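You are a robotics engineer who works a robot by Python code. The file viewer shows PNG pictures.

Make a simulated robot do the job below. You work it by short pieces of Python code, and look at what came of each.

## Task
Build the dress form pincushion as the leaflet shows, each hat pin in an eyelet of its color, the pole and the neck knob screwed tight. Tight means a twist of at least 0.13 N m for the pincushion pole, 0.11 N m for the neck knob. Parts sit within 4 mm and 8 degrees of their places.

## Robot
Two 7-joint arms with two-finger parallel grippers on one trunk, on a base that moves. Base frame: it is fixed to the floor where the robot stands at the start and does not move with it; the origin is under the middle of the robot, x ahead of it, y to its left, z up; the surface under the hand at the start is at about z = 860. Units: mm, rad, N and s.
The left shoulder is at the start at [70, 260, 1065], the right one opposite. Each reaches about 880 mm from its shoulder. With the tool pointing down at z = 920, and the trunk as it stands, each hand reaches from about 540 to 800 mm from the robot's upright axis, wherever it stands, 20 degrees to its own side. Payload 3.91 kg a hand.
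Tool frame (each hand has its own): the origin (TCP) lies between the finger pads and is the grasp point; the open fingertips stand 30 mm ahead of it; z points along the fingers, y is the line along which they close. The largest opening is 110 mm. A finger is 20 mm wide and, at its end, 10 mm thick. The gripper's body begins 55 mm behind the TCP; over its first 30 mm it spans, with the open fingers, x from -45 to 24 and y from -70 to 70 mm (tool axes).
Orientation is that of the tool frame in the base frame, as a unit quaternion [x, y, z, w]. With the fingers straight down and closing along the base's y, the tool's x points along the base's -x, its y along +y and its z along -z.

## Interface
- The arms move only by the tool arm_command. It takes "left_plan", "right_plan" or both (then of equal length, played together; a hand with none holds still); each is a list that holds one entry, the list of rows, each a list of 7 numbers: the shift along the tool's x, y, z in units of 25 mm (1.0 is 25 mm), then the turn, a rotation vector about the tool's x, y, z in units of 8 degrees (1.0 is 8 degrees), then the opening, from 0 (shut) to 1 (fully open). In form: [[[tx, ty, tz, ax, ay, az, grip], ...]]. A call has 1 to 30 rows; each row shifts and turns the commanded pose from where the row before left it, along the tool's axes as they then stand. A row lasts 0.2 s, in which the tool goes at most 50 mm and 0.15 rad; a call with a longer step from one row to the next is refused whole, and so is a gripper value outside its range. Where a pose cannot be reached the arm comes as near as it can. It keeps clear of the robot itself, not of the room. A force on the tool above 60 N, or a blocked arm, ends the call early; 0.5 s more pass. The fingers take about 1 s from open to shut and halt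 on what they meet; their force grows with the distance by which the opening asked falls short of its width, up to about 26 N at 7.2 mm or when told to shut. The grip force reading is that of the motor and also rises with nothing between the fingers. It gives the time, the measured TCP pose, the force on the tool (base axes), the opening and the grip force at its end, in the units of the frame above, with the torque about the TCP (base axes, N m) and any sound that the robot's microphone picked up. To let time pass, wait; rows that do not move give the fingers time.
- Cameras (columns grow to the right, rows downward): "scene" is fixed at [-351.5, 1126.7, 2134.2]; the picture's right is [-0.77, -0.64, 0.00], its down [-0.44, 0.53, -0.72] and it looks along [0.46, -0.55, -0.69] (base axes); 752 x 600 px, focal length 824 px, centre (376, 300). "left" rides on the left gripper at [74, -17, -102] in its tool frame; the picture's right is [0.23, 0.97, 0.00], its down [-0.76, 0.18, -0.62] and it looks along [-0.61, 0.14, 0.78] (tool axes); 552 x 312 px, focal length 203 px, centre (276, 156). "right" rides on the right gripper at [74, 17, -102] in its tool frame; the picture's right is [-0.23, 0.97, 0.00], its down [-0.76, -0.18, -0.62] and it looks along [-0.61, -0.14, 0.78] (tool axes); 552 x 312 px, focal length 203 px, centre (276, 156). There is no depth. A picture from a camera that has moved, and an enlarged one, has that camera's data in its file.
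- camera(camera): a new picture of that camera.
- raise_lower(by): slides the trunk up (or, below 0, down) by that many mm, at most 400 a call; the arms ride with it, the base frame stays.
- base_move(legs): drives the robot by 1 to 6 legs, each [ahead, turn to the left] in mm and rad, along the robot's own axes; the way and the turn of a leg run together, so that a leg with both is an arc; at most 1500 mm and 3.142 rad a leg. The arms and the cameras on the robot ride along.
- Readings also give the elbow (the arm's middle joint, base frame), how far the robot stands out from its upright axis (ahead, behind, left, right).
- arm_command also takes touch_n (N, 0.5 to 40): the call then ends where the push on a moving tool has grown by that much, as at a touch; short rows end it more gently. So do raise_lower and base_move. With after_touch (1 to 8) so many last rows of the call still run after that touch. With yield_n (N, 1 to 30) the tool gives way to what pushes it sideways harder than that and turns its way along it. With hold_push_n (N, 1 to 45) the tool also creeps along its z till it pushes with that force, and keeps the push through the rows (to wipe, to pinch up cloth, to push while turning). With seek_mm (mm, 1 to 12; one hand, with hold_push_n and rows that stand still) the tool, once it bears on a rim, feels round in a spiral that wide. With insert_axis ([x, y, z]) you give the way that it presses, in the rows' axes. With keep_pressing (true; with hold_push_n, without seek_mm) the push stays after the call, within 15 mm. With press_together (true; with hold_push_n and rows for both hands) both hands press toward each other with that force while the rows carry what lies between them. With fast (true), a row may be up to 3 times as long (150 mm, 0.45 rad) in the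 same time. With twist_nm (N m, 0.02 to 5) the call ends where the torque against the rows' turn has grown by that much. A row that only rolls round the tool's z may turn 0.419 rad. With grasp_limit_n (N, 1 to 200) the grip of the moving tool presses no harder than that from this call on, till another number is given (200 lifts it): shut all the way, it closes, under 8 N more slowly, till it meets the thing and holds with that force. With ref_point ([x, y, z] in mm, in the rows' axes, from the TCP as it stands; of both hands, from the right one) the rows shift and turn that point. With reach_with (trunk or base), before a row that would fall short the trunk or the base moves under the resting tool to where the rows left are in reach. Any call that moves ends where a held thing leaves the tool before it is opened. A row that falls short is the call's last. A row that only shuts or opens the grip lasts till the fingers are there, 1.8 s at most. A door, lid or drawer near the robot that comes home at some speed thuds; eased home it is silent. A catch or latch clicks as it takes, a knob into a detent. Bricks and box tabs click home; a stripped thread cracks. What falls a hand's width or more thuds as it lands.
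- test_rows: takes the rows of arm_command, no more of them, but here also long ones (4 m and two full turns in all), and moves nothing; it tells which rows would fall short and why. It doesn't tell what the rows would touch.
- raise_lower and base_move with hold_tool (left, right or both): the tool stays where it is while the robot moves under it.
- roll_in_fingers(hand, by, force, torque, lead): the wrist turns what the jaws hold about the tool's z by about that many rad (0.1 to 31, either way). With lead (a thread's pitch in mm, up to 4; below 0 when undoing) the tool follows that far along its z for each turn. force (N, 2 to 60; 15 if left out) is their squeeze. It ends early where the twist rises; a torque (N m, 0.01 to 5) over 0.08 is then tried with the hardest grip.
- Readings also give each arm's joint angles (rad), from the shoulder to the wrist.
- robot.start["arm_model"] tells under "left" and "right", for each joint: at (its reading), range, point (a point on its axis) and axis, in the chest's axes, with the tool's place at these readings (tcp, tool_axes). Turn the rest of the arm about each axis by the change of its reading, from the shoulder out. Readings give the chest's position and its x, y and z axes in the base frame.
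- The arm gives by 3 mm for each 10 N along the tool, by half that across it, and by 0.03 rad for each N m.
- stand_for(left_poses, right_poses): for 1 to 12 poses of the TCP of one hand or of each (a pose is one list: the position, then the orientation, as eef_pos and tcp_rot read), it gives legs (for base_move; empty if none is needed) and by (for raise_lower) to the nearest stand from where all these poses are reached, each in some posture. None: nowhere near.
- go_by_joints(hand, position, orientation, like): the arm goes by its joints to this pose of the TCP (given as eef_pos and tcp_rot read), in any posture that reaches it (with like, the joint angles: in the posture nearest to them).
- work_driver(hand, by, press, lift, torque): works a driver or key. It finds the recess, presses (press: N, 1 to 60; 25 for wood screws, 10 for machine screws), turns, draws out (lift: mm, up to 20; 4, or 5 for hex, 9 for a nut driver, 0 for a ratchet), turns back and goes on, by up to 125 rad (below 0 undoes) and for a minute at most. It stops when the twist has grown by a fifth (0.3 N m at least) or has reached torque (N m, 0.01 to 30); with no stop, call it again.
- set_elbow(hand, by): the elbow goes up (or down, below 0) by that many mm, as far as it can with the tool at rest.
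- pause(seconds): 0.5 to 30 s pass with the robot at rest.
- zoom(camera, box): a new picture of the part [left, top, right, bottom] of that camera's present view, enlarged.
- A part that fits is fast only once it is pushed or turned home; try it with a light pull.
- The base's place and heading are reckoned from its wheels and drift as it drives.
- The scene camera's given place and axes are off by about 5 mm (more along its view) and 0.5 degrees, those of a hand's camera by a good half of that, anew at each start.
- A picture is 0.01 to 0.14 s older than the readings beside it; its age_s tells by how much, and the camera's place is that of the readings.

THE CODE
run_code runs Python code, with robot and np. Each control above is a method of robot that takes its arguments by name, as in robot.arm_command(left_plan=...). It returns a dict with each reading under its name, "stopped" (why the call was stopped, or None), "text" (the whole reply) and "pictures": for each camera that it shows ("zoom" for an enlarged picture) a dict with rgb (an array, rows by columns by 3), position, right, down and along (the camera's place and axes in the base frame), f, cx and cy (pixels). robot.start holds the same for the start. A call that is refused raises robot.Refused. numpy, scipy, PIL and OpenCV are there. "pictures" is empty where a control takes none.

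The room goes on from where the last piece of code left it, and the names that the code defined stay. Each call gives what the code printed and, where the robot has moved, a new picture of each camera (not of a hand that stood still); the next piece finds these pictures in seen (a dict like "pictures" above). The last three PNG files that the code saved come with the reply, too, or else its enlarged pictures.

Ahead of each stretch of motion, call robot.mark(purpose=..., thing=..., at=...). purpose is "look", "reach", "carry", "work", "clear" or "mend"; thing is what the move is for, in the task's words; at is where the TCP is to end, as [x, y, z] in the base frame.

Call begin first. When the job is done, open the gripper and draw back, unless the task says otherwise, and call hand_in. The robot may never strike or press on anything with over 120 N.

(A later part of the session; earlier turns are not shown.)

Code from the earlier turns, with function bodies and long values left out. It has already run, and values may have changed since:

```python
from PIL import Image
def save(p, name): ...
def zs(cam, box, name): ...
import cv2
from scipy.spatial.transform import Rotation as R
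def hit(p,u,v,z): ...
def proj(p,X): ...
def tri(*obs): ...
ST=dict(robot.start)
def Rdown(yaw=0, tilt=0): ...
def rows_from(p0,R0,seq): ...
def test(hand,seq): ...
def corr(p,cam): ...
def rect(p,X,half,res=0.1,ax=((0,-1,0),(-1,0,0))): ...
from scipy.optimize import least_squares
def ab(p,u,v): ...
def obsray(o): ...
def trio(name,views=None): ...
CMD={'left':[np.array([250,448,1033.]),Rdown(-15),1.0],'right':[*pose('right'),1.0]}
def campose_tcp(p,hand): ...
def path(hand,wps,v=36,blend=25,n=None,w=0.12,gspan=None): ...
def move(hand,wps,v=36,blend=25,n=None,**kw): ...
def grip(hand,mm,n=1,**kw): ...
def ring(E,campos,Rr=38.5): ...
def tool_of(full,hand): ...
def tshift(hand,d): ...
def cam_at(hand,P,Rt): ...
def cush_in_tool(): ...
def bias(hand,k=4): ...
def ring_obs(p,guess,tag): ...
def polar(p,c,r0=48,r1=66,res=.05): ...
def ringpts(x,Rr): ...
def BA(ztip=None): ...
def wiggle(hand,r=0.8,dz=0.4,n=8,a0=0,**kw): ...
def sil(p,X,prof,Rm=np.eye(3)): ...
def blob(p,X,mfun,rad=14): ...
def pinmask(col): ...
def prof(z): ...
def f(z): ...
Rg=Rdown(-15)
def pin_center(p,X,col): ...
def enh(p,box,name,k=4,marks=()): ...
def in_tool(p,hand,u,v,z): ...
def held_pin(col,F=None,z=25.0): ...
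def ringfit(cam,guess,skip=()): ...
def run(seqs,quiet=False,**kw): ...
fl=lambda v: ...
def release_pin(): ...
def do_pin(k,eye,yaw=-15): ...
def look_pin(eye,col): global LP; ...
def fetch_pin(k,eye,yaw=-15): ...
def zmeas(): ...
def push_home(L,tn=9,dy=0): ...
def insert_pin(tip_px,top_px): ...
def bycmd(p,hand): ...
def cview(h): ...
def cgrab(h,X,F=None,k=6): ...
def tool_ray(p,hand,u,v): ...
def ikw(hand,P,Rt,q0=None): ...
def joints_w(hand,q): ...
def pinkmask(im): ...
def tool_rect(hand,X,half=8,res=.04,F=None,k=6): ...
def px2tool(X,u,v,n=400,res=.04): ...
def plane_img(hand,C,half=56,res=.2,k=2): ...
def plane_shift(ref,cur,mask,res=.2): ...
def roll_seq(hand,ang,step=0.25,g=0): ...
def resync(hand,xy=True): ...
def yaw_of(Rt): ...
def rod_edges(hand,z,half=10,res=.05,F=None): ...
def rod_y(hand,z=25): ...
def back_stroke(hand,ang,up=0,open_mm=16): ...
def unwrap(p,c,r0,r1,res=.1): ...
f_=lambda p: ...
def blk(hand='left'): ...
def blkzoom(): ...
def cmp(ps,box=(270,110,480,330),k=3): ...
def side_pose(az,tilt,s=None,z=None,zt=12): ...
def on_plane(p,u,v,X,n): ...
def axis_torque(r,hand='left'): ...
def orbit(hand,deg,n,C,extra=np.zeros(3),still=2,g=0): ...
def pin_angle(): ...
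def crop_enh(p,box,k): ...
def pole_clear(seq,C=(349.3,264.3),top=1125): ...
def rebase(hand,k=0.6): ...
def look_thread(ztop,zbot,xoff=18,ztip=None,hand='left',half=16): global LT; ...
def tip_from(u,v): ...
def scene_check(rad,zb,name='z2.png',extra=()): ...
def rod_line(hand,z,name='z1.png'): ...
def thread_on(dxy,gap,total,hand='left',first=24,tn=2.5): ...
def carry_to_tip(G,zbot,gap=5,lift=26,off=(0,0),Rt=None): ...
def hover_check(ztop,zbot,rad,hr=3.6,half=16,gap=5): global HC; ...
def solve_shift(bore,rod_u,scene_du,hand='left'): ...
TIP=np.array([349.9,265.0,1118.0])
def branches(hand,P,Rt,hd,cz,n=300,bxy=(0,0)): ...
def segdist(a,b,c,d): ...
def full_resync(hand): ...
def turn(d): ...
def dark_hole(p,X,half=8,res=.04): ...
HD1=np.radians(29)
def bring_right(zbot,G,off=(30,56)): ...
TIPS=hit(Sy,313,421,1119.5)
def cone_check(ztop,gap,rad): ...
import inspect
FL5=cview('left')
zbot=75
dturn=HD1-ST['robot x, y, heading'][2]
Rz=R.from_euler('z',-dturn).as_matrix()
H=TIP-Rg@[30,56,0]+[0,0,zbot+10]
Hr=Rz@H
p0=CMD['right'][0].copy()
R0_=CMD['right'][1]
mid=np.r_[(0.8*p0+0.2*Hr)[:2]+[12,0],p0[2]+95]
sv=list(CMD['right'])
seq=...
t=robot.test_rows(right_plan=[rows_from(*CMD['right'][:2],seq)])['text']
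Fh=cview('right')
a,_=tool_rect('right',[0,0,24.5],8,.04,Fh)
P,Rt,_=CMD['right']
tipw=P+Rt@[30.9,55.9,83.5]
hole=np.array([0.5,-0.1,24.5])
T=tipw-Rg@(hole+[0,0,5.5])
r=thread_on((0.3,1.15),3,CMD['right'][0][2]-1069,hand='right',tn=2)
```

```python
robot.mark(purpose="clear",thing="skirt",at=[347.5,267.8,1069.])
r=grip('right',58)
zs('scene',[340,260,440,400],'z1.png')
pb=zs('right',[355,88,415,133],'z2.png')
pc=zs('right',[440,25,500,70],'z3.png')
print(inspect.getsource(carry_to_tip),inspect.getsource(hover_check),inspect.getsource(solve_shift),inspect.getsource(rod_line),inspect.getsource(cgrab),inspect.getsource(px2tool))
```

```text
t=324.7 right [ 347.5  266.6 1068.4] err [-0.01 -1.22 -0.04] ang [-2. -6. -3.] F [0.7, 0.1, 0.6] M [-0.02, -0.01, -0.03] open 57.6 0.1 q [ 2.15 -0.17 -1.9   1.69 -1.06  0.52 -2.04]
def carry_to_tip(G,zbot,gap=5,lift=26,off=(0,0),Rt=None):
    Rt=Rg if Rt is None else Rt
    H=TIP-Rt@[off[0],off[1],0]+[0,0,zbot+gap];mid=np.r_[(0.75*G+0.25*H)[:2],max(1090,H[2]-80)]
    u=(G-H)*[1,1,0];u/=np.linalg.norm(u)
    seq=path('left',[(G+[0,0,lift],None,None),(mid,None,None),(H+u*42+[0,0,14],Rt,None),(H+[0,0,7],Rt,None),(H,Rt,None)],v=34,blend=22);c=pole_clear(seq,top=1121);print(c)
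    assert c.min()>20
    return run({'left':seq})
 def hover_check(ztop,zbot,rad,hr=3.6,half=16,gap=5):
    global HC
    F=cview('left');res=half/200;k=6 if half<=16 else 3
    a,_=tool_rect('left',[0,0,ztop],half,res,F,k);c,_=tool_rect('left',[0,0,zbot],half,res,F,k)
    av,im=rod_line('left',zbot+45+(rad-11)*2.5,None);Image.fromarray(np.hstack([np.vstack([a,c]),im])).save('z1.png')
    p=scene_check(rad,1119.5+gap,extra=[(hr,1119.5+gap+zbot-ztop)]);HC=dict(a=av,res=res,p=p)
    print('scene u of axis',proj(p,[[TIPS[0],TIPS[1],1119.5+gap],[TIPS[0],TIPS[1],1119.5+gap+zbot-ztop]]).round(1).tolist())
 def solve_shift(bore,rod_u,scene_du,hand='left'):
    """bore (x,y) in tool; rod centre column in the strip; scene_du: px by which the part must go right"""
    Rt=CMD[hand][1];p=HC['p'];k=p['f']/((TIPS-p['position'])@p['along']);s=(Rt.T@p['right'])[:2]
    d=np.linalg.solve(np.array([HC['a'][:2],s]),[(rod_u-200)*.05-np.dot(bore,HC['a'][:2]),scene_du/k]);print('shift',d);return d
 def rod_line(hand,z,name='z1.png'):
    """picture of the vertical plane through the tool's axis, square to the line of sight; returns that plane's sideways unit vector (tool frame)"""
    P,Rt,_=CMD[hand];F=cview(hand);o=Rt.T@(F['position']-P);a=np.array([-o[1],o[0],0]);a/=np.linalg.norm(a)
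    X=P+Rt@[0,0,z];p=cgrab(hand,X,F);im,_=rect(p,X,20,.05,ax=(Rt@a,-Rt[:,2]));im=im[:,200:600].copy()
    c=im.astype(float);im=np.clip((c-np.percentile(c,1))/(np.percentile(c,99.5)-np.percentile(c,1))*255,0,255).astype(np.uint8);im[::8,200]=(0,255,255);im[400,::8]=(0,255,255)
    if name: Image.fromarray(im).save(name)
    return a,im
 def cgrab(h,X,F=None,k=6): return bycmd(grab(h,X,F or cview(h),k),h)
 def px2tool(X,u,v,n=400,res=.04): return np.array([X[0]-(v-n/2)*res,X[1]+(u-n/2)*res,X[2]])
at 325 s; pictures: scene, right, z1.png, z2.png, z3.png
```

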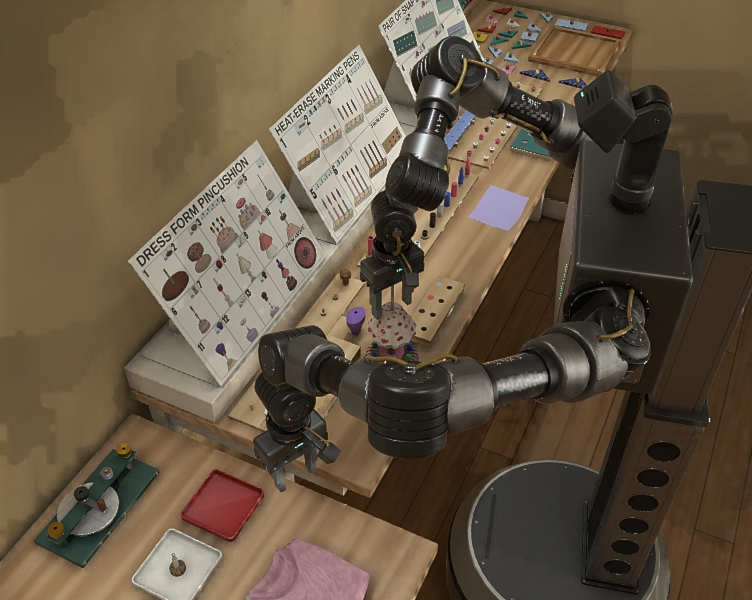

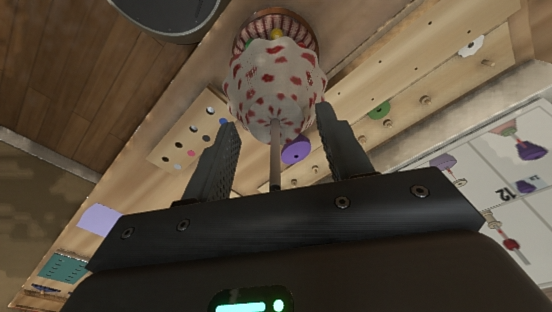

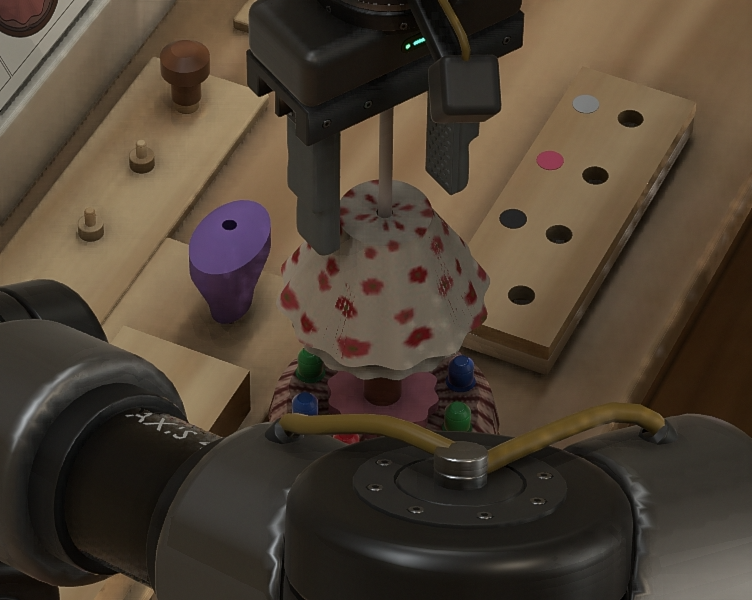

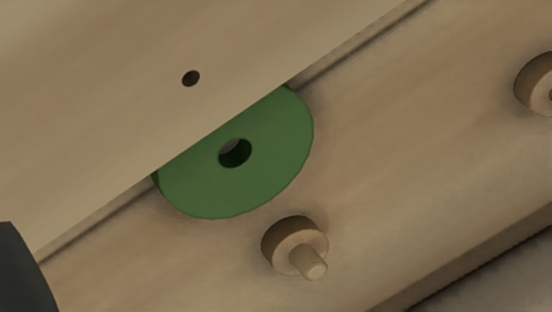

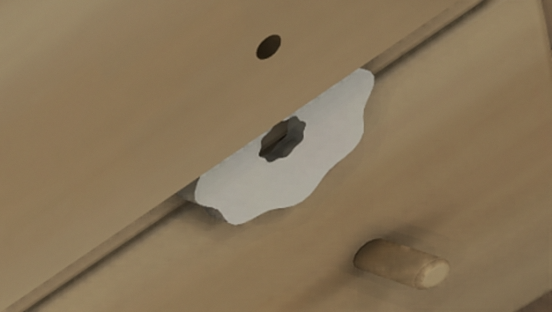

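```python
pbc=bycmd(corr(pb,'right'),'right') if False else None
FR=cview('right')
def cen(F,box,sel):
    im=np.asarray(F['rgb']).astype(float)[box[1]:box[3],box[0]:box[2]];return im
print('belt',tri((FL5,207,107.5),(FR,355+235/552*60,90+0*0+88-90+153/312*34+ (45-34)/2)))
print(pb['cx'],pb['cy'],pb['f'],np.asarray(pb['rgb']).shape)
ims=[]
for X in ([488.7,376.7,872],[456,498.6,872]):
    a,_=rect(FL5,X,50,.2,ax=((np.sin(.2566),-np.cos(.2566),0),(-np.cos(.2566),-np.sin(.2566),0)))
    b,_=rect(FR,X,50,.2,ax=((np.sin(.2566),-np.cos(.2566),0),(-np.cos(.2566),-np.sin(.2566),0)))
    for im in (a,b): im[250,::8]=(0,255,255);im[::8,250]=(0,255,255)
    ims.append(np.hstack([a,b]))
Image.fromarray(np.vstack(ims)).save('z1.png')
```

```text
belt (array([484.38, 378.94, 876.57]), [0.6, 0.6])
-479.7 471.5 1405.8 (312, 552, 3)
at 325 s; pictures: z1.png
```

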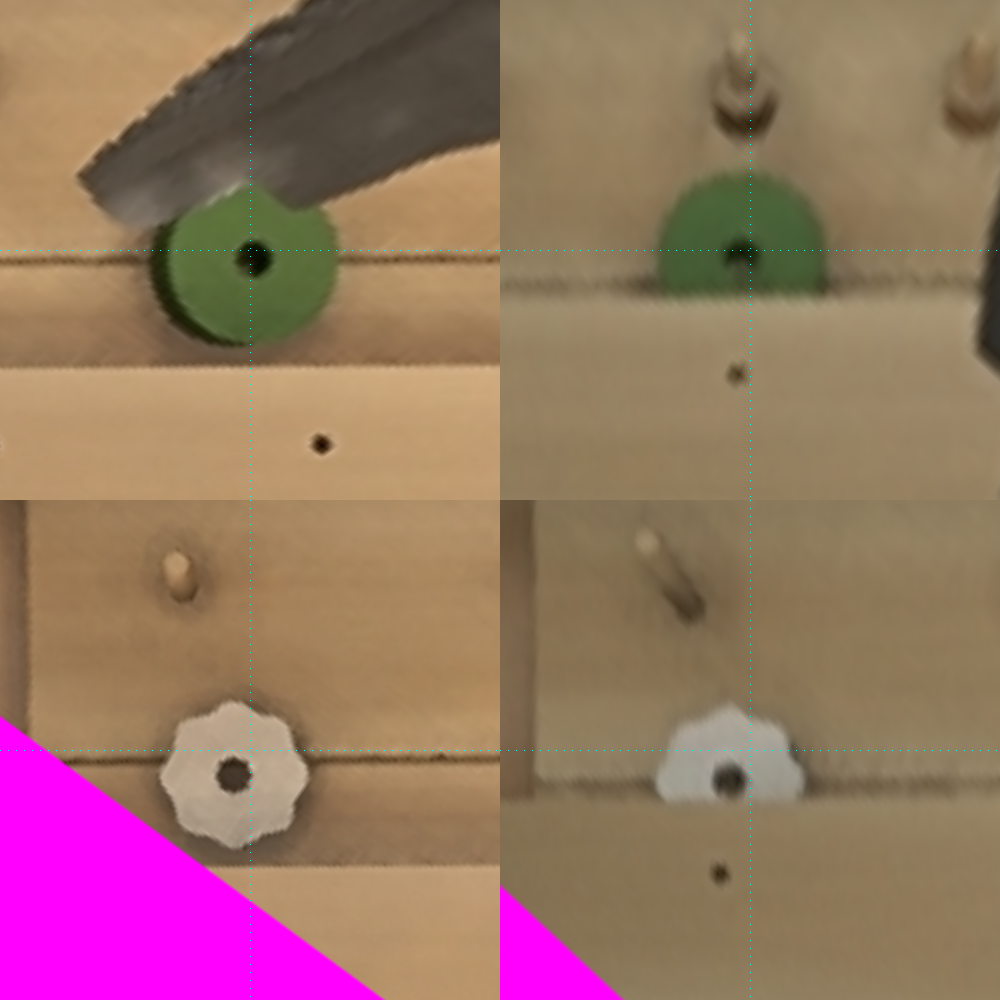

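```python
Rb=Rdown(12)
p0=CMD['right'][0]
n=14
sr=path('right',[(p0+[0,0,48],None,None),(p0+[0,0,55]+Rg@[-55,0,0],None,None),([555,10,1050],Rdown(-25),50/110)],v=36,blend=24,n=n)
B=np.array([486.5,377.2,928.])
sl=path('left',[([470,405,985],Rb,None),(B,Rb,48/110)],v=36,blend=40,n=n)
print(pole_clear(sr,top=1121),pole_clear(sl,top=1121))
for p,Rm,g in sr[:6]: print(np.round(Rm.T@(TIP-p),1))
t=robot.test_rows(right_plan=[rows_from(*CMD['right'][:2],sr)],left_plan=[rows_from(*CMD['left'][:2],sl)])['text'];print(t)
assert 'every row' in t
robot.mark(purpose="reach",thing="green belt",at=[486.5,377.2,897.])
r=run({'left':sl,'right':sr})
FB=cview('left')
a,_=tool_rect('left',[0,0,928-873],32,.1,FB,3);Image.fromarray(a).save('z1.png')
```

```text
[ 16.  40.  54.  63.  73.  72.  74.  89. 112. 139. 168. 196. 216. 226.] [287. 268. 244. 222. 203. 181. 160. 144. 126. 103.  89.  82.  78.  77.]
[ -2.2  -1.7 -36.2]
[ -0.   -1.7 -12.5]
[21.3 -1.7  2. ]
[52.4  2.7  3.6]
[78.  19.6 -2.7]
[102.9  38.9 -11. ]
every row is in reach
t=328.2 left [487.  377.  927.5] err [ 1.22 -0.29 -0.18] ang [ 0.  4. -4.] F [0.2, -0.7, 0.7] M [0.0, -0.05, -0.01] open 48.2 0.1 q [ 1.74  0.06 -2.05  1.19 -1.19  0.33  2.42]
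t=328.2 right [ 554.6    8.9 1050. ] err [ 0.01 -1.21 -0.12] ang [2. 4. 2.] F [0.5, -0.5, 1.2] M [0.02, 0.02, -0.02] open 50.6 0.0 q [ 2.2   0.56 -2.22  1.99 -1.1   0.38 -2.44]
at 328 s; pictures: scene, right, left, z1.png
```

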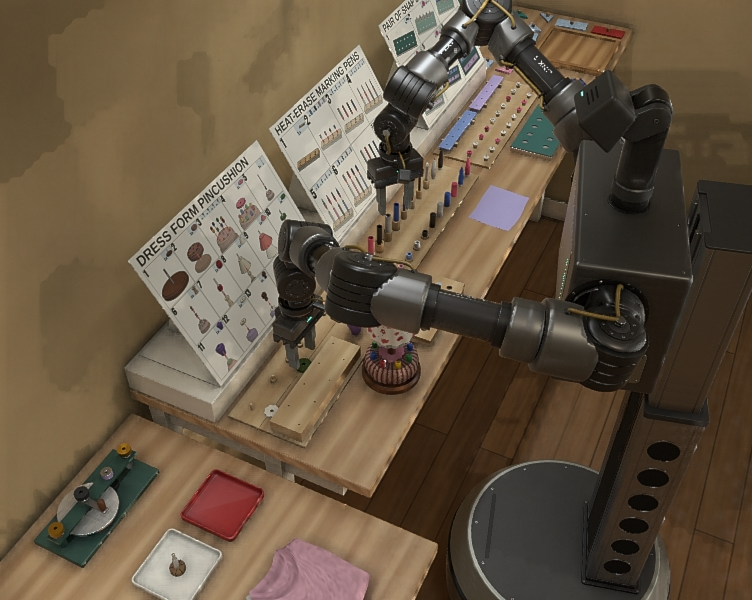

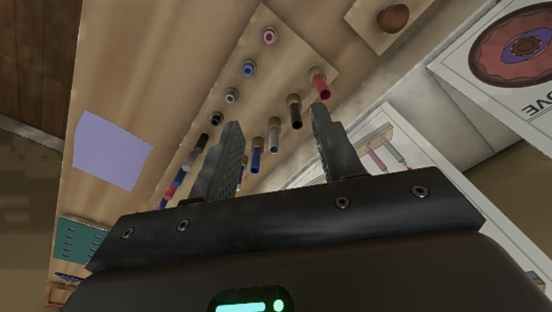

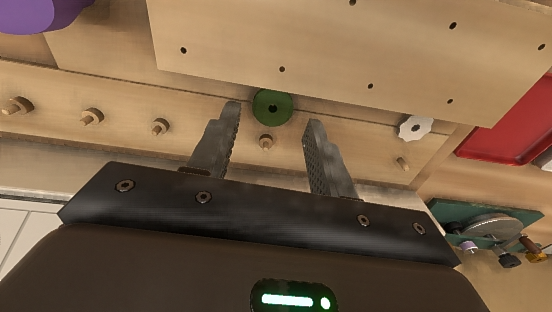

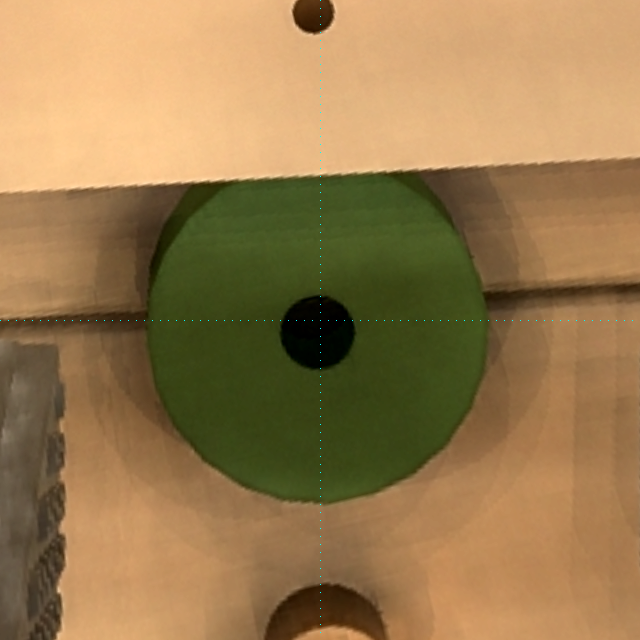

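```python
p1=corr(robot.zoom(camera='scene',box=[255,345,345,425])['pictures']['zoom'],'scene');save(p1,'z1.png')
print('px/mm',p1['f']/((np.array([470,440,872])-p1['position'])@p1['along']))
for z in (871,873,875,877):
    print(z,dark_hole(cgrab('left',np.array([487.7,377.2,z]),FB),[487.5,377.2,z],half=6.5)[:2], dark_hole(FL5,[486.8,376,z],half=7)[:2])
pk=zs('right',[365,0,425,40],'z2.png')
```

```text
px/mm 3.7760692011571955
871 (array([488.63, 377.6 , 871.  ]), np.float64(7.446771923967635)) (array([487.57, 374.84, 871.  ]), np.float64(6.642473222981088))
873 (array([487.76, 377.22, 873.  ]), np.float64(7.3486069201158095)) (array([486.95, 375.88, 873.  ]), np.float64(6.597042746533209))
875 (array([486.9 , 376.83, 875.  ]), np.float64(7.259165333858213)) (array([486.33, 376.92, 875.  ]), np.float64(6.544991638095361))
877 (array([486.02, 376.45, 877.  ]), np.float64(7.159073487755988)) (array([485.71, 377.96, 877.  ]), np.float64(6.493638215311209))
at 328 s; pictures: z1.png, z2.png
```

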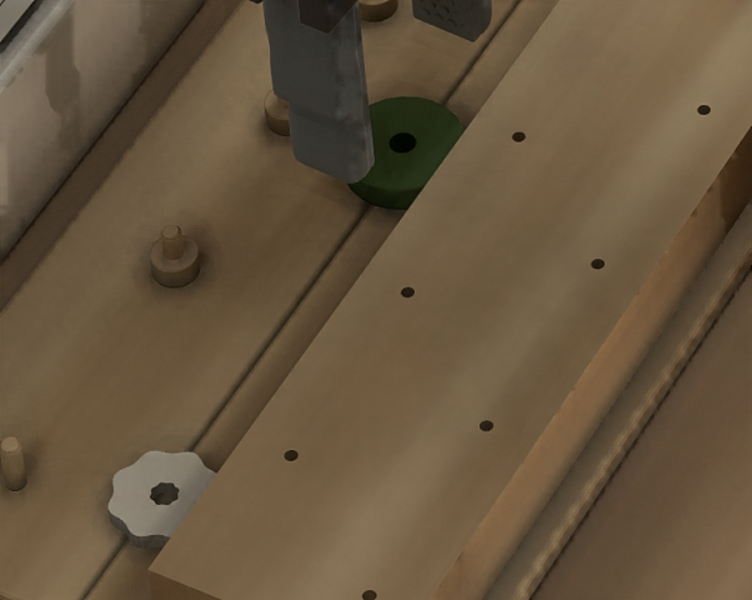

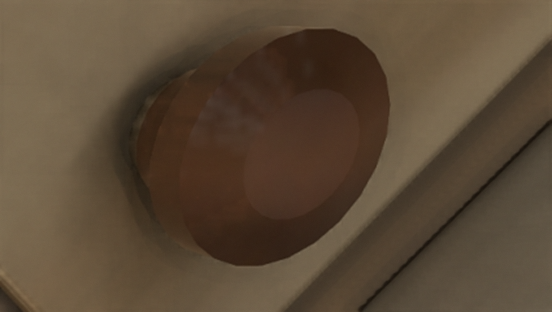

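```python
G=np.array([487.3,377.0,897.6])
robot.mark(purpose="reach",thing="green belt",at=G.tolist())
r=move('left',[(G,None,44/110)],v=14,touch_n=4);assert not r['stopped']
r=grip('left',0,grasp_limit_n=15);assert 30<r['left_opening']<36
a,_=tool_rect('left',[0,0,23.6],20,.1,cview('left'),4);Image.fromarray(a).save('z0.png')
robot.mark(purpose="carry",thing="green belt",at=[349.9,265,1155.])
r=carry_to_tip(G,31.6,gap=5,lift=45)
hover_check(23.6,31.6,17,half=20)
```

```text
t=330.4 left [486.6 377.2 898.4] err [0.45 0.28 0.41] ang [ 5. -1. -4.] F [-0.7, 0.6, 0.4] M [0.0, 0.02, -0.03] open 45.1 0.1 q [ 1.69  0.05 -2.09  1.18 -1.14  0.3   2.43]
   ["stopped in row 5 (left hand): the force on the tool changed by as much as was asked; the commanded pose now lies on the row's line, as far along as th"]
Traceback (most recent call last):
  File "code138", line 3, in <module>
    r=move('left',[(G,None,44/110)],v=14,touch_n=4);assert not r['stopped']
                                                           ^^^^^^^^^^^^^^^^
AssertionError
at 330 s; pictures: scene, left
```

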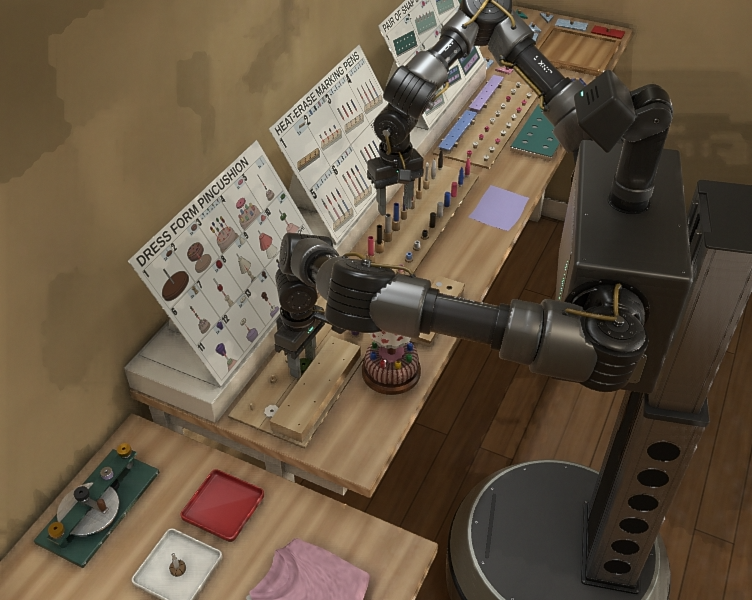

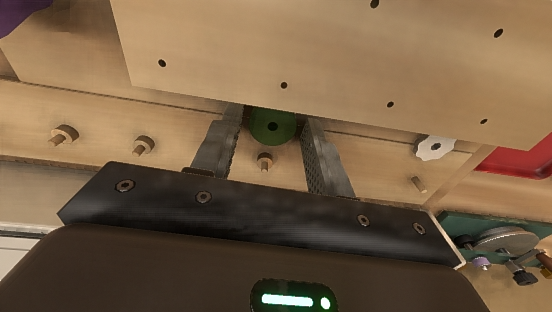

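```python
print(CMD['left'][0]);print(r['text'][-900:])
FB2=cview('left')
a,_=tool_rect('left',[0,0,24],32,.1,FB2,3);Image.fromarray(a).save('z1.png')
p1=corr(robot.zoom(camera='scene',box=[275,335,335,385])['pictures']['zoom'],'scene');Image.fromarray(np.clip(np.asarray(p1['rgb'])*1.6,0,255).astype(np.uint8)).save('z2.png')
```

```text
[487.28 377.01 898.41]
45.1
left_grasp_force: 0.1
left_joint angles: [1.693, 0.051, -2.091, 1.175, -1.136, 0.3, 2.428]
left_elbow: [271.8, 437.7, 1247.2]
right_eef_pos: [554.6, 8.9, 1050.0]
right_tcp_rot: [0.216, 0.976, 0.0, -0.002]
right_ft_force: [-0.4, 0.5, -0.6]
right_moment: [0.02, -0.03, 0.01]
right_opening: 50.6
right_grasp_force: 0.1
right_joint angles: [2.204, 0.565, -2.22, 1.986, -1.105, 0.375, -2.436]
right_elbow: [519.8, -216.5, 1397.6]
left joints allow a turn about the tool's z of: [5.76, -0.698]
trunk travel left (down, up): [-726.0, 214.0]
robot x, y, heading: [-4.0, 0.4, 0.503]
stands out: [659.0, 284.0, 333.0, 521.0]
chest position: [0.4, -0.3, 1215.5]
chest axes: [[0.8747, 0.4847, -0.0001], [-0.4847, 0.8747, 0.0], [0.0001, 0.0, 1.0]]
stopped in row 5 (left hand): the force on the tool changed by as much as was asked; the commanded pose now lies on the row's line, as far along as the tool got
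at 330 s; pictures: z1.png, z2.png
```

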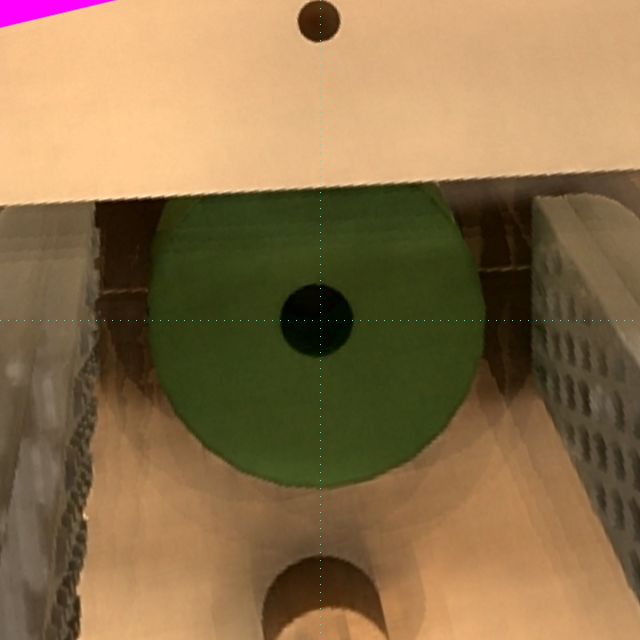

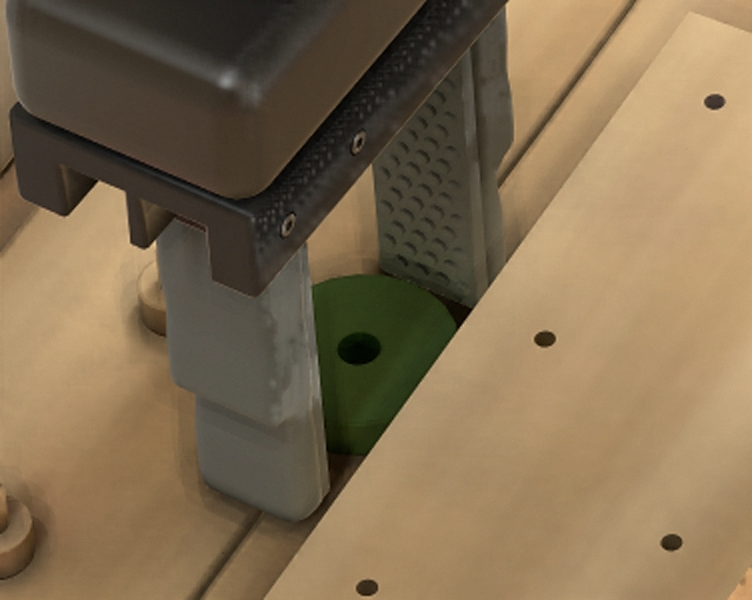

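```python
G=CMD['left'][0].copy()
r=grip('left',0,grasp_limit_n=15);assert 30<r['left_opening']<36
a,_=tool_rect('left',[0,0,23.6],20,.1,cview('left'),4);Image.fromarray(a).save('z0.png')
robot.mark(purpose="carry",thing="green belt",at=[349.9,265,1155.])
r=carry_to_tip(G,31.5,gap=5,lift=45)
hover_check(23.5,31.5,17,half=20)
```

```text
t=331.8 left [486.6 377.3 898.3] err [0.35 0.66 0.29] ang [3. 1. 3.] F [0.0, 0.6, 0.3] M [-0.04, -0.01, -0.04] open 33.2 15.2 q [ 1.69  0.05 -2.09  1.17 -1.14  0.3   2.43]
[ 77.  76.  70.  61.  52.  48.  59.  75.  76.  83.  96. 100.  96.  89.]
t=335.1 left [ 350.5  263.6 1152.8] err [ 0.46 -1.33 -0.47] ang [ 1.  4. -4.] F [0.8, 0.9, -0.4] M [0.02, -0.04, -0.03] open 33.0 15.6 q [ 2.32  0.17 -1.87  1.92 -1.15  0.63  2.58]
px/mm 6.843314122289188
scene u of axis [[383.0, 301.1], [383.6, 260.3]]
at 335 s; pictures: scene, left, z0.png, z1.png, z2.png
```

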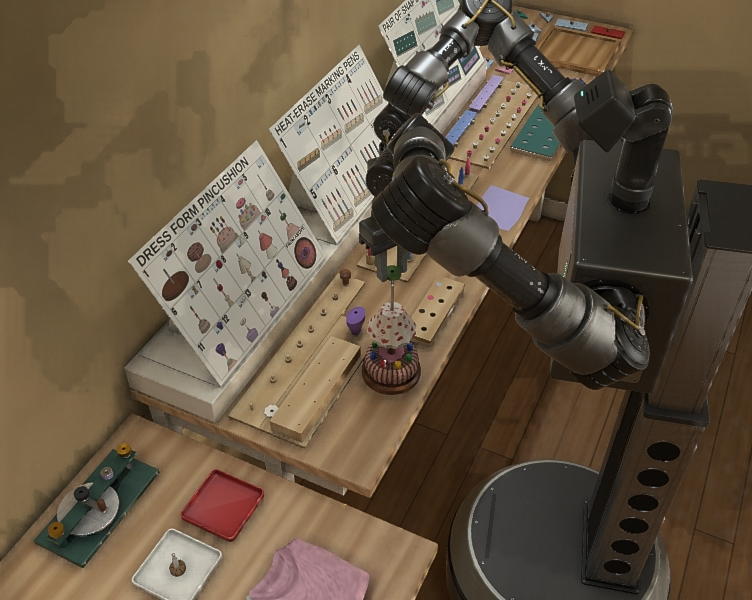

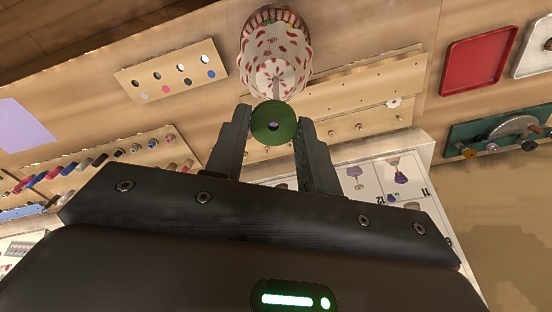

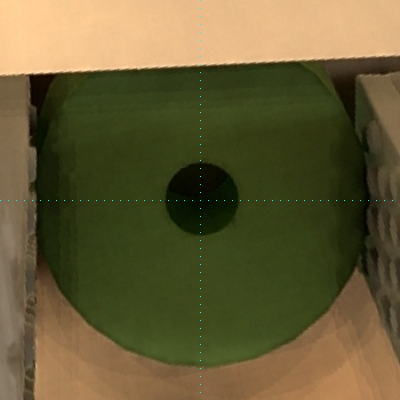

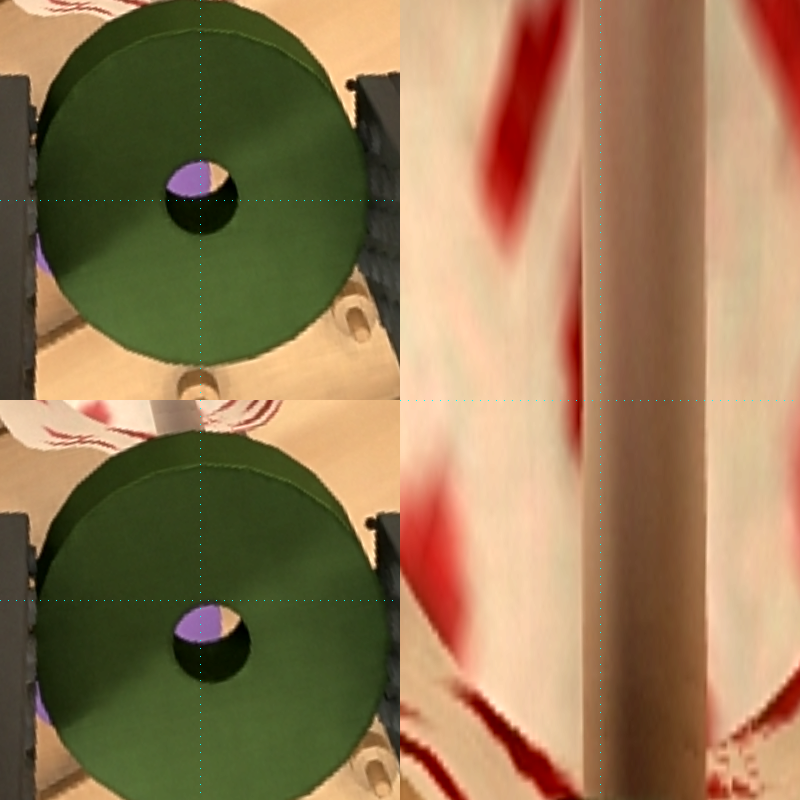

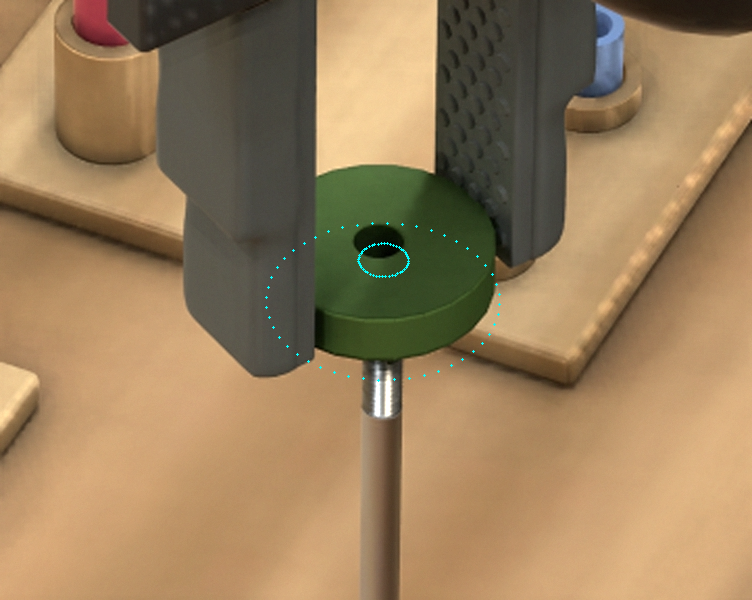

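```python
d=solve_shift((0.25,0.15),244.5,4.2);print(HC['a'])
print(proj(HC['p'],[[TIPS[0],TIPS[1],1110],[TIPS[0],TIPS[1],1070]]))
```

```text
shift [3.1  1.39]
[0.21 0.98 0.  ]
[[381.96 374.27]
 [379.11 571.17]]
at 335 s; pictures: none, as the robot has not moved
```

```python
P,Rt,_=CMD['left'];TIP_old=TIP.copy();TIP=np.r_[(P+Rt@[3.35,1.54,0])[:2],1117.6];print(TIP)
robot.mark(purpose="carry",thing="green belt",at=[float(TIP[0]),float(TIP[1]),1069.5])
r=thread_on(d,5.8,P[2]-1069.5,hand='left',first=20,tn=2)
print(r['stopped'])
zs('scene',[350,280,430,380],'z1.png')
```

```text
[ 347.06  267.35 1117.6 ]
t=337.1 left [ 348.   265.8 1128.5] err [ 1.53 -1.57  0.52] ang [ 2.  4. -4.] F [0.3, 0.3, -0.1] M [-0.01, -0.01, 0.0] open 33.0 15.4 q [ 2.27  0.17 -1.87  1.97 -1.14  0.56  2.61]
t=338.7 left [ 347.7  265.4 1068.7] err [ 1.31 -1.71 -1.09] ang [ 1.  4. -5.] F [0.0, 0.1, 0.6] M [0.0, -0.02, -0.03] open 33.0 15.3 q [ 2.16  0.15 -1.93  2.01 -1.09  0.42  2.65]
None
at 339 s; pictures: scene, left, z1.png
```

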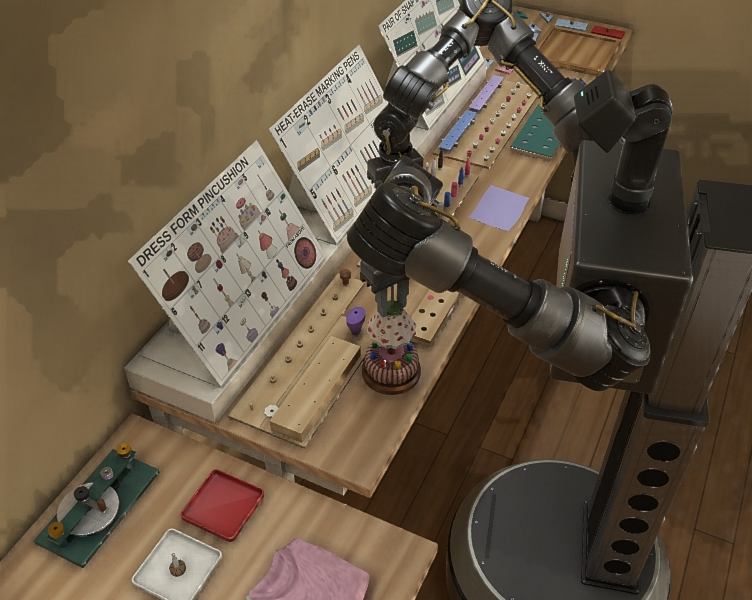

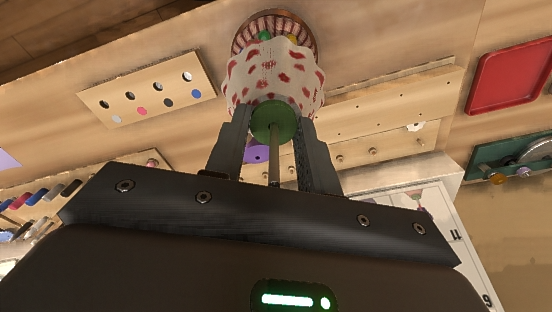

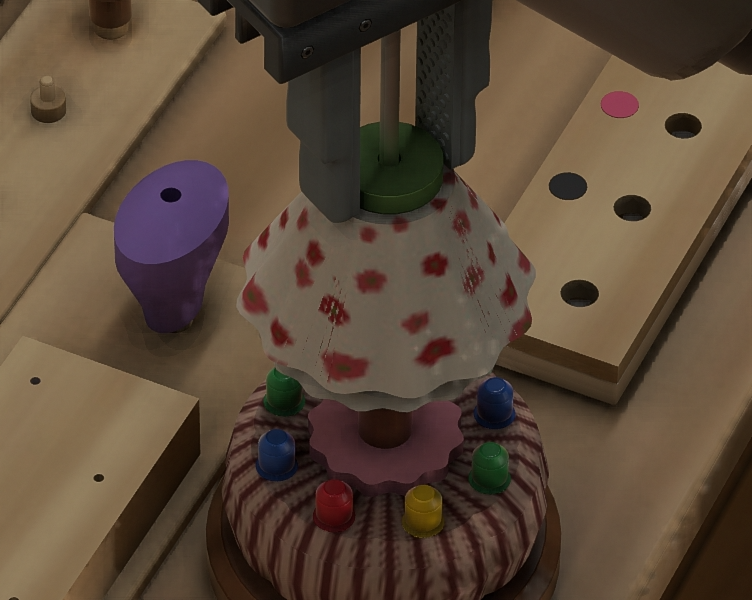

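```python
robot.mark(purpose="clear",thing="green belt",at=[float(TIP[0]),float(TIP[1]),1069.5])
r=grip('left',48)
p1=corr(robot.zoom(camera='scene',box=[331,300,381,340])['pictures']['zoom'],'scene');Image.fromarray(np.clip(np.asarray(p1['rgb'])*1.6,0,255).astype(np.uint8)).save('z1.png')
ims=[]
for F_ in (p1,FL5,FR):
    a,_=rect(F_,[473,232,927],40,.2);a=np.clip(a*1.4,0,255).astype(np.uint8);a[200,::8]=(0,255,255);a[::8,200]=(0,255,255);ims.append(a)
Image.fromarray(np.hstack(ims)).save('z2.png')
```

```text
t=339.3 left [ 346.9  266.  1068.8] err [ 0.92 -1.86  0.11] ang [ 1.  4. -4.] F [-0.3, 0.2, -0.2] M [-0.01, -0.01, -0.04] open 48.1 0.0 q [ 2.16  0.15 -1.93  2.01 -1.09  0.42  2.65]
at 339 s; pictures: scene, left, z1.png, z2.png
```

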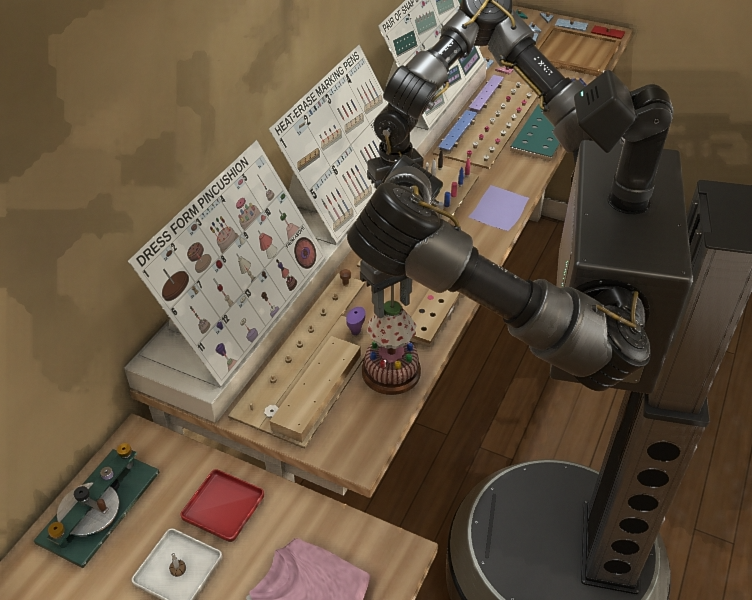

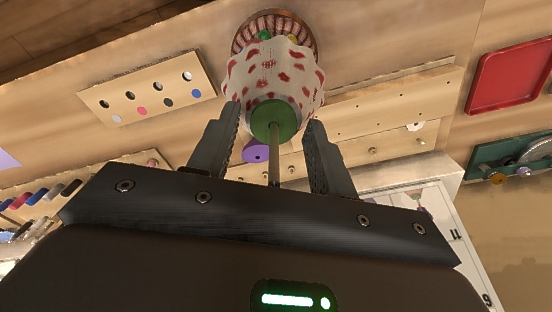

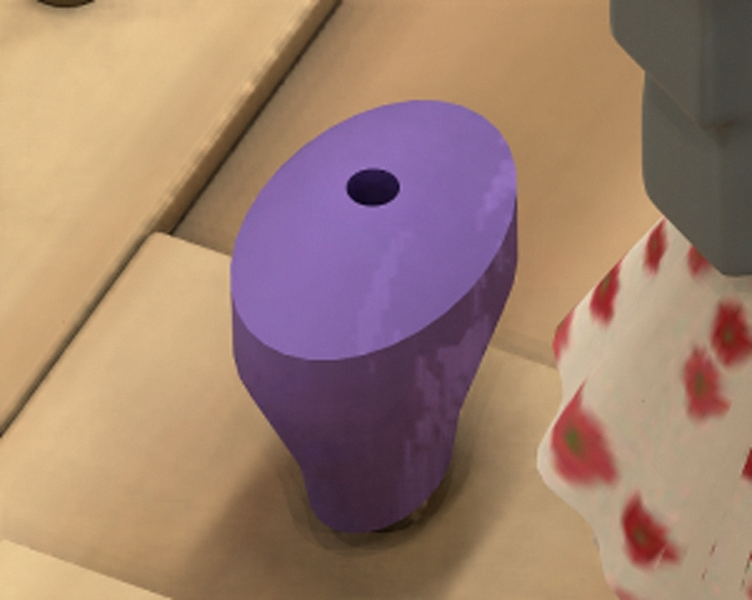

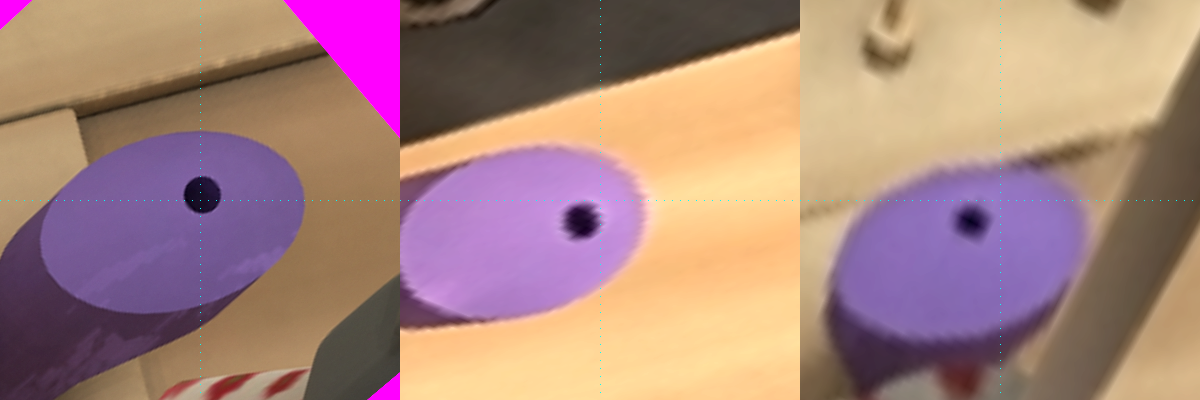

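```python
def w(u,v,X=(473,232,927),res=.2,n=400): return np.array([X[0]-(v-n/2)*res,X[1]-(u-n/2)*res,X[2]])
FLn=cview('left');pz=cgrab('left',np.array([471,235,927.]),FLn)
print(dark_hole(pz,[470,235,927],half=9))
hl=dark_hole(pz,[470,235,927],half=9)[0]
obs=[(FL5,*proj(FL5,w(181,221))),(FR,*proj(FR,w(171,220))),(pz,*proj(pz,hl)),(p1,373,187.5)]
print(tri(*obs),tri(obs[0],obs[2]),tri(obs[2],obs[3]),tri(obs[0],obs[1]))
rim=np.array([(231,275),(240,225),(275,170),(330,125),(380,105),(425,100),(470,108),(505,140),(517,185),(508,230),(470,288),(420,328),(370,352),(320,360),(275,352),(243,325)],float)
for z in (916,918,920,922):
    pts=np.array([hit(p1,u,v,z) for u,v in rim]);e=cv2.fitEllipse(pts[:,:2].astype(np.float32));print(z,np.round(e[0],1),np.round(e[1],1),round(e[2]+90,1))
for z in (925,927,929,931): print(z,hit(p1,373,187.5,z))
a,_=rect(pz,[471,235,920],32,.1);Image.fromarray(a).save('z1.png')
```

```text
(array([470.37, 238.  , 927.  ]), np.float64(7.232715952996963), np.float64(0.020034385444910128))
(array([468.55, 237.72, 930.01]), [1.5, 1.6, 0.8, 3.7]) (array([468.52, 238.35, 928.85]), [0.3, 0.3]) (array([466.35, 238.62, 935.01]), [1.9, 1.9]) (array([468.24, 238.06, 928.28]), [0.2, 0.2])
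916 [476.3 229.3] [35.5 54.6] 104.5
918 [474.9 230.8] [35.4 54.5] 104.5
920 [473.6 232.2] [35.4 54.4] 104.5
922 [472.2 233.7] [35.3 54.3] 104.5
925 [475.45 229.99 925.  ]
927 [474.09 231.48 927.  ]
929 [472.72 232.96 929.  ]
931 [471.36 234.45 931.  ]
at 339 s; pictures: z1.png
```

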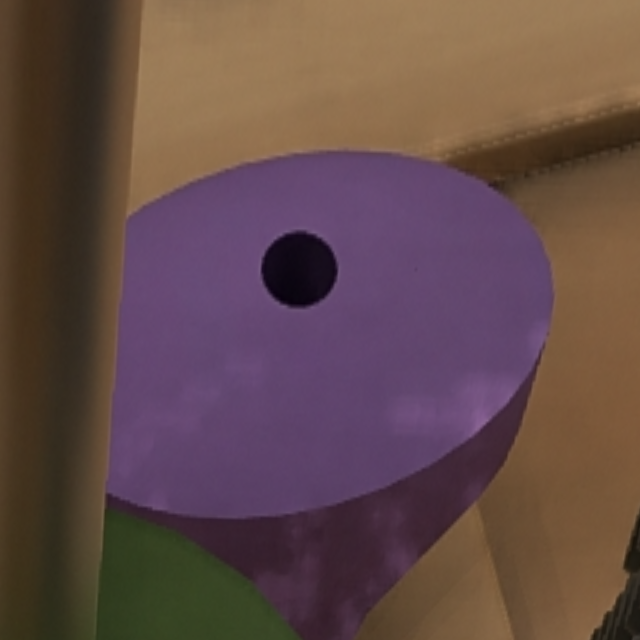

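```python
Ro=Rdown(-75.5);p0=CMD['left'][0]
B=np.array([468.5,238.2,972.])
sl=path('left',[(p0+[0,0,48],None,None),(p0+[0,0,55]+Rg@[-55,0,0],Rdown(-22),None),([468.5,238.2,1075],Rdown(-60),52/110),(B,Ro,52/110)],v=34,blend=30)
print(len(sl),pole_clear(sl,C=TIP[:2],top=1121))
for p,Rm,g in sl: print(np.round(Rm.T@(TIP-p),1),round(yaw_of(Rm)),np.round(p))
t=robot.test_rows(left_plan=[rows_from(*CMD['left'][:2],sl)])['text'];print(t)
print(pole_clear([(np.array([468.5,238.2,933.]),Ro,0)],C=TIP[:2],top=1121))
print(test('left',[(B+[0,0,100],Rdown(-60)),(B,Ro),(B-[0,0,39],Ro),(B+[0,0,200],Rdown(-50)),(TIP+[0,0,85],Rg),(TIP+[0,0,45],Rg),(TIP+[0,0,-8],Rdown(-53))]))
```

```text
14 [16. 40. 54. 62. 65. 66. 64. 59. 60. 61. 64. 63. 61. 61.]
[  0.2   0.1 -35.5] -15 [ 347.  267. 1082.]
[  2.2   0.1 -12. ] -15 [ 349.  267. 1106.]
[22.7 -1.   2.7] -18 [ 369.  261. 1120.]
[50.5 -6.2  4.2] -22 [ 396.  254. 1122.]
[ 65.4 -16.3  -1.7] -29 [ 412.  250. 1116.]
[ 74.2 -28.5 -10.4] -35 [ 424.  248. 1107.]
[ 81.  -42.9 -19. ] -42 [ 436.  245. 1099.]
[ 85.3 -59.2 -27.6] -49 [ 448.  243. 1090.]
[ 86.7 -76.8 -36.5] -55 [ 460.  240. 1081.]
[ 83.  -91.5 -54.1] -61 [ 467.  238. 1063.]
[ 75.6 -99.4 -84.1] -66 [ 468.  238. 1033.]
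[  67.3 -105.2 -114.9] -71 [ 468.  238. 1003.]
[  61.6 -108.7 -135.4] -74 [468. 238. 982.]
[  58.6 -110.3 -145.6] -75 [468. 238. 972.]
every row is in reach
[61.]
every row is in reach
at 339 s; pictures: scene
```

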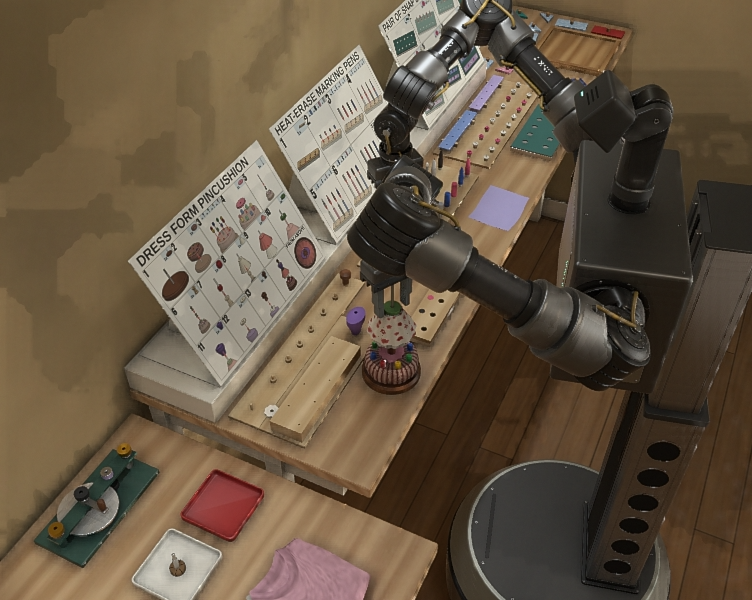

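```python
am=robot.start['arm_model']['left']
print(am.keys() if isinstance(am,dict) else type(am))
print(am)
```

```text
dict_keys(['at', 'range', 'point', 'axis', 'slides', 'tcp', 'tool_axes'])
{'at': [0.00419, 2.46615, 0.21939, 1.92457, -1.34652, 0.8957, 2.13663], 'range': [[-1.15192, 2.96706], [-0.40143, 2.56563], [-2.56563, 2.56563], [0.03491, 2.51327], [-1.46608, 1.46608], [-2.00713, 2.00713], [-3.00197, 3.00197]], 'point': [[69.9, 187.6, 0.1], [69.9, 259.9, 0.1], [69.5, 330.9, 88.8], [98.9, 491.2, 299.9], [321.9, 420.3, 291.8], [354.3, 471.4, 243.4], [354.3, 471.4, 188.4]], 'axis': [[0.0, -1.0, -0.0002], [1.0, 0.0, 0.0043], [0.0033, -0.625, -0.7806], [0.2202, 0.7619, -0.6091], [-0.3348, -0.5275, -0.7808], [-0.8442, 0.536, -0.0001], [-0.0002, -0.0002, 1.0]], 'slides': [False, False, False, False, False, False, False], 'tcp': [354.4, 471.4, 53.4], 'tool_axes': [[-1.0, -0.0002, -0.0002], [-0.0002, 1.0, 0.0002], [0.0002, 0.0002, -1.0]]}
at 339 s; pictures: none, as the robot has not moved
```

```python
def fk_pts(hand,q):
    am=robot.start['arm_model'][hand];T=np.eye(4);pts=[]
    for j in range(7):
        p=np.array(am['point'][j]);a=np.array(am['axis'][j]);pts.append((T@np.r_[p,1])[:3])
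        Rj=R.from_rotvec(a/np.linalg.norm(a)*(q[j]-am['at'][j])).as_matrix();M=np.eye(4);M[:3,:3]=Rj;M[:3,3]=p-Rj@p;T=T@M
    pts.append((T@np.r_[am['tcp'],1])[:3]);Rt=T[:3,:3]@np.array(am['tool_axes']).T
    C=np.array(ST['chest axes']).T;c=np.array(ST['chest position'])
    return np.array(pts)@C.T+c,C@Rt
def ik_near(hand,P,Rt,q0,wt=.5):
    f=lambda q:np.r_[fk_pts(hand,q)[0][-1]-P,300*R.from_matrix(fk_pts(hand,q)[1]@Rt.T).as_rotvec(),wt*(q-q0)]
    return least_squares(f,q0).x
def segd(a,b,X): t=np.clip((X-a)@(b-a)/((b-a)@(b-a)),0,1);return np.linalg.norm(a+t*(b-a)-X)
q=np.array(ST['left_joint angles']);print(fk_pts('left',q)[0].round())
for p,Rm,g in sl[5::2]+[(np.array([468.5,238.2,933.]),Ro,0)]:
    q=ik_near('left',p,Rm,q);W=fk_pts('left',q)[0]
    print(np.round(p),q.round(2),W[3].round(),W[4].round(),[round(segd(W[i],W[i+1],TIP)) for i in (2,3,4,5)])
```

```text
[[ -29.  198. 1215.]
 [ -64.  261. 1215.]
 [   9.  321. 1277.]
 [ 203.  442. 1416.]
 [ 318.  258. 1330.]
 [ 349.  265. 1259.]
 [ 349.  265. 1204.]
 [ 348.  266. 1069.]]
[ 424.  248. 1107.] [ 2.23 -0.01 -2.03  1.66 -1.05  0.62  2.13] [ 220.  381. 1437.] [ 382.  231. 1360.] [342, 248, 196, 148]
[ 448.  243. 1090.] [ 2.21 -0.08 -2.1   1.56 -0.98  0.64  1.88] [ 235.  361. 1427.] [ 405.  224. 1342.] [327, 236, 193, 149]
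[ 467.  238. 1063.] [ 2.17 -0.14 -2.17  1.49 -0.91  0.64  1.66] [ 251.  345. 1410.] [ 424.  220. 1315.] [308, 218, 184, 148]
[ 468.  238. 1003.] [ 2.07 -0.17 -2.24  1.5  -0.84  0.54  1.53] [ 269.  345. 1376.] [ 431.  224. 1259.] [277, 170, 146, 126]
[468. 238. 972.] [ 2.02 -0.19 -2.28  1.5  -0.8   0.5   1.46] [ 278.  344. 1358.] [ 434.  225. 1230.] [259, 147, 132, 125]
[468. 238. 933.] [ 1.95 -0.2  -2.31  1.47 -0.78  0.44  1.46] [ 288.  344. 1330.] [ 438.  227. 1193.] [232, 120, 119, 125]
at 339 s; pictures: none, as the robot has not moved
```

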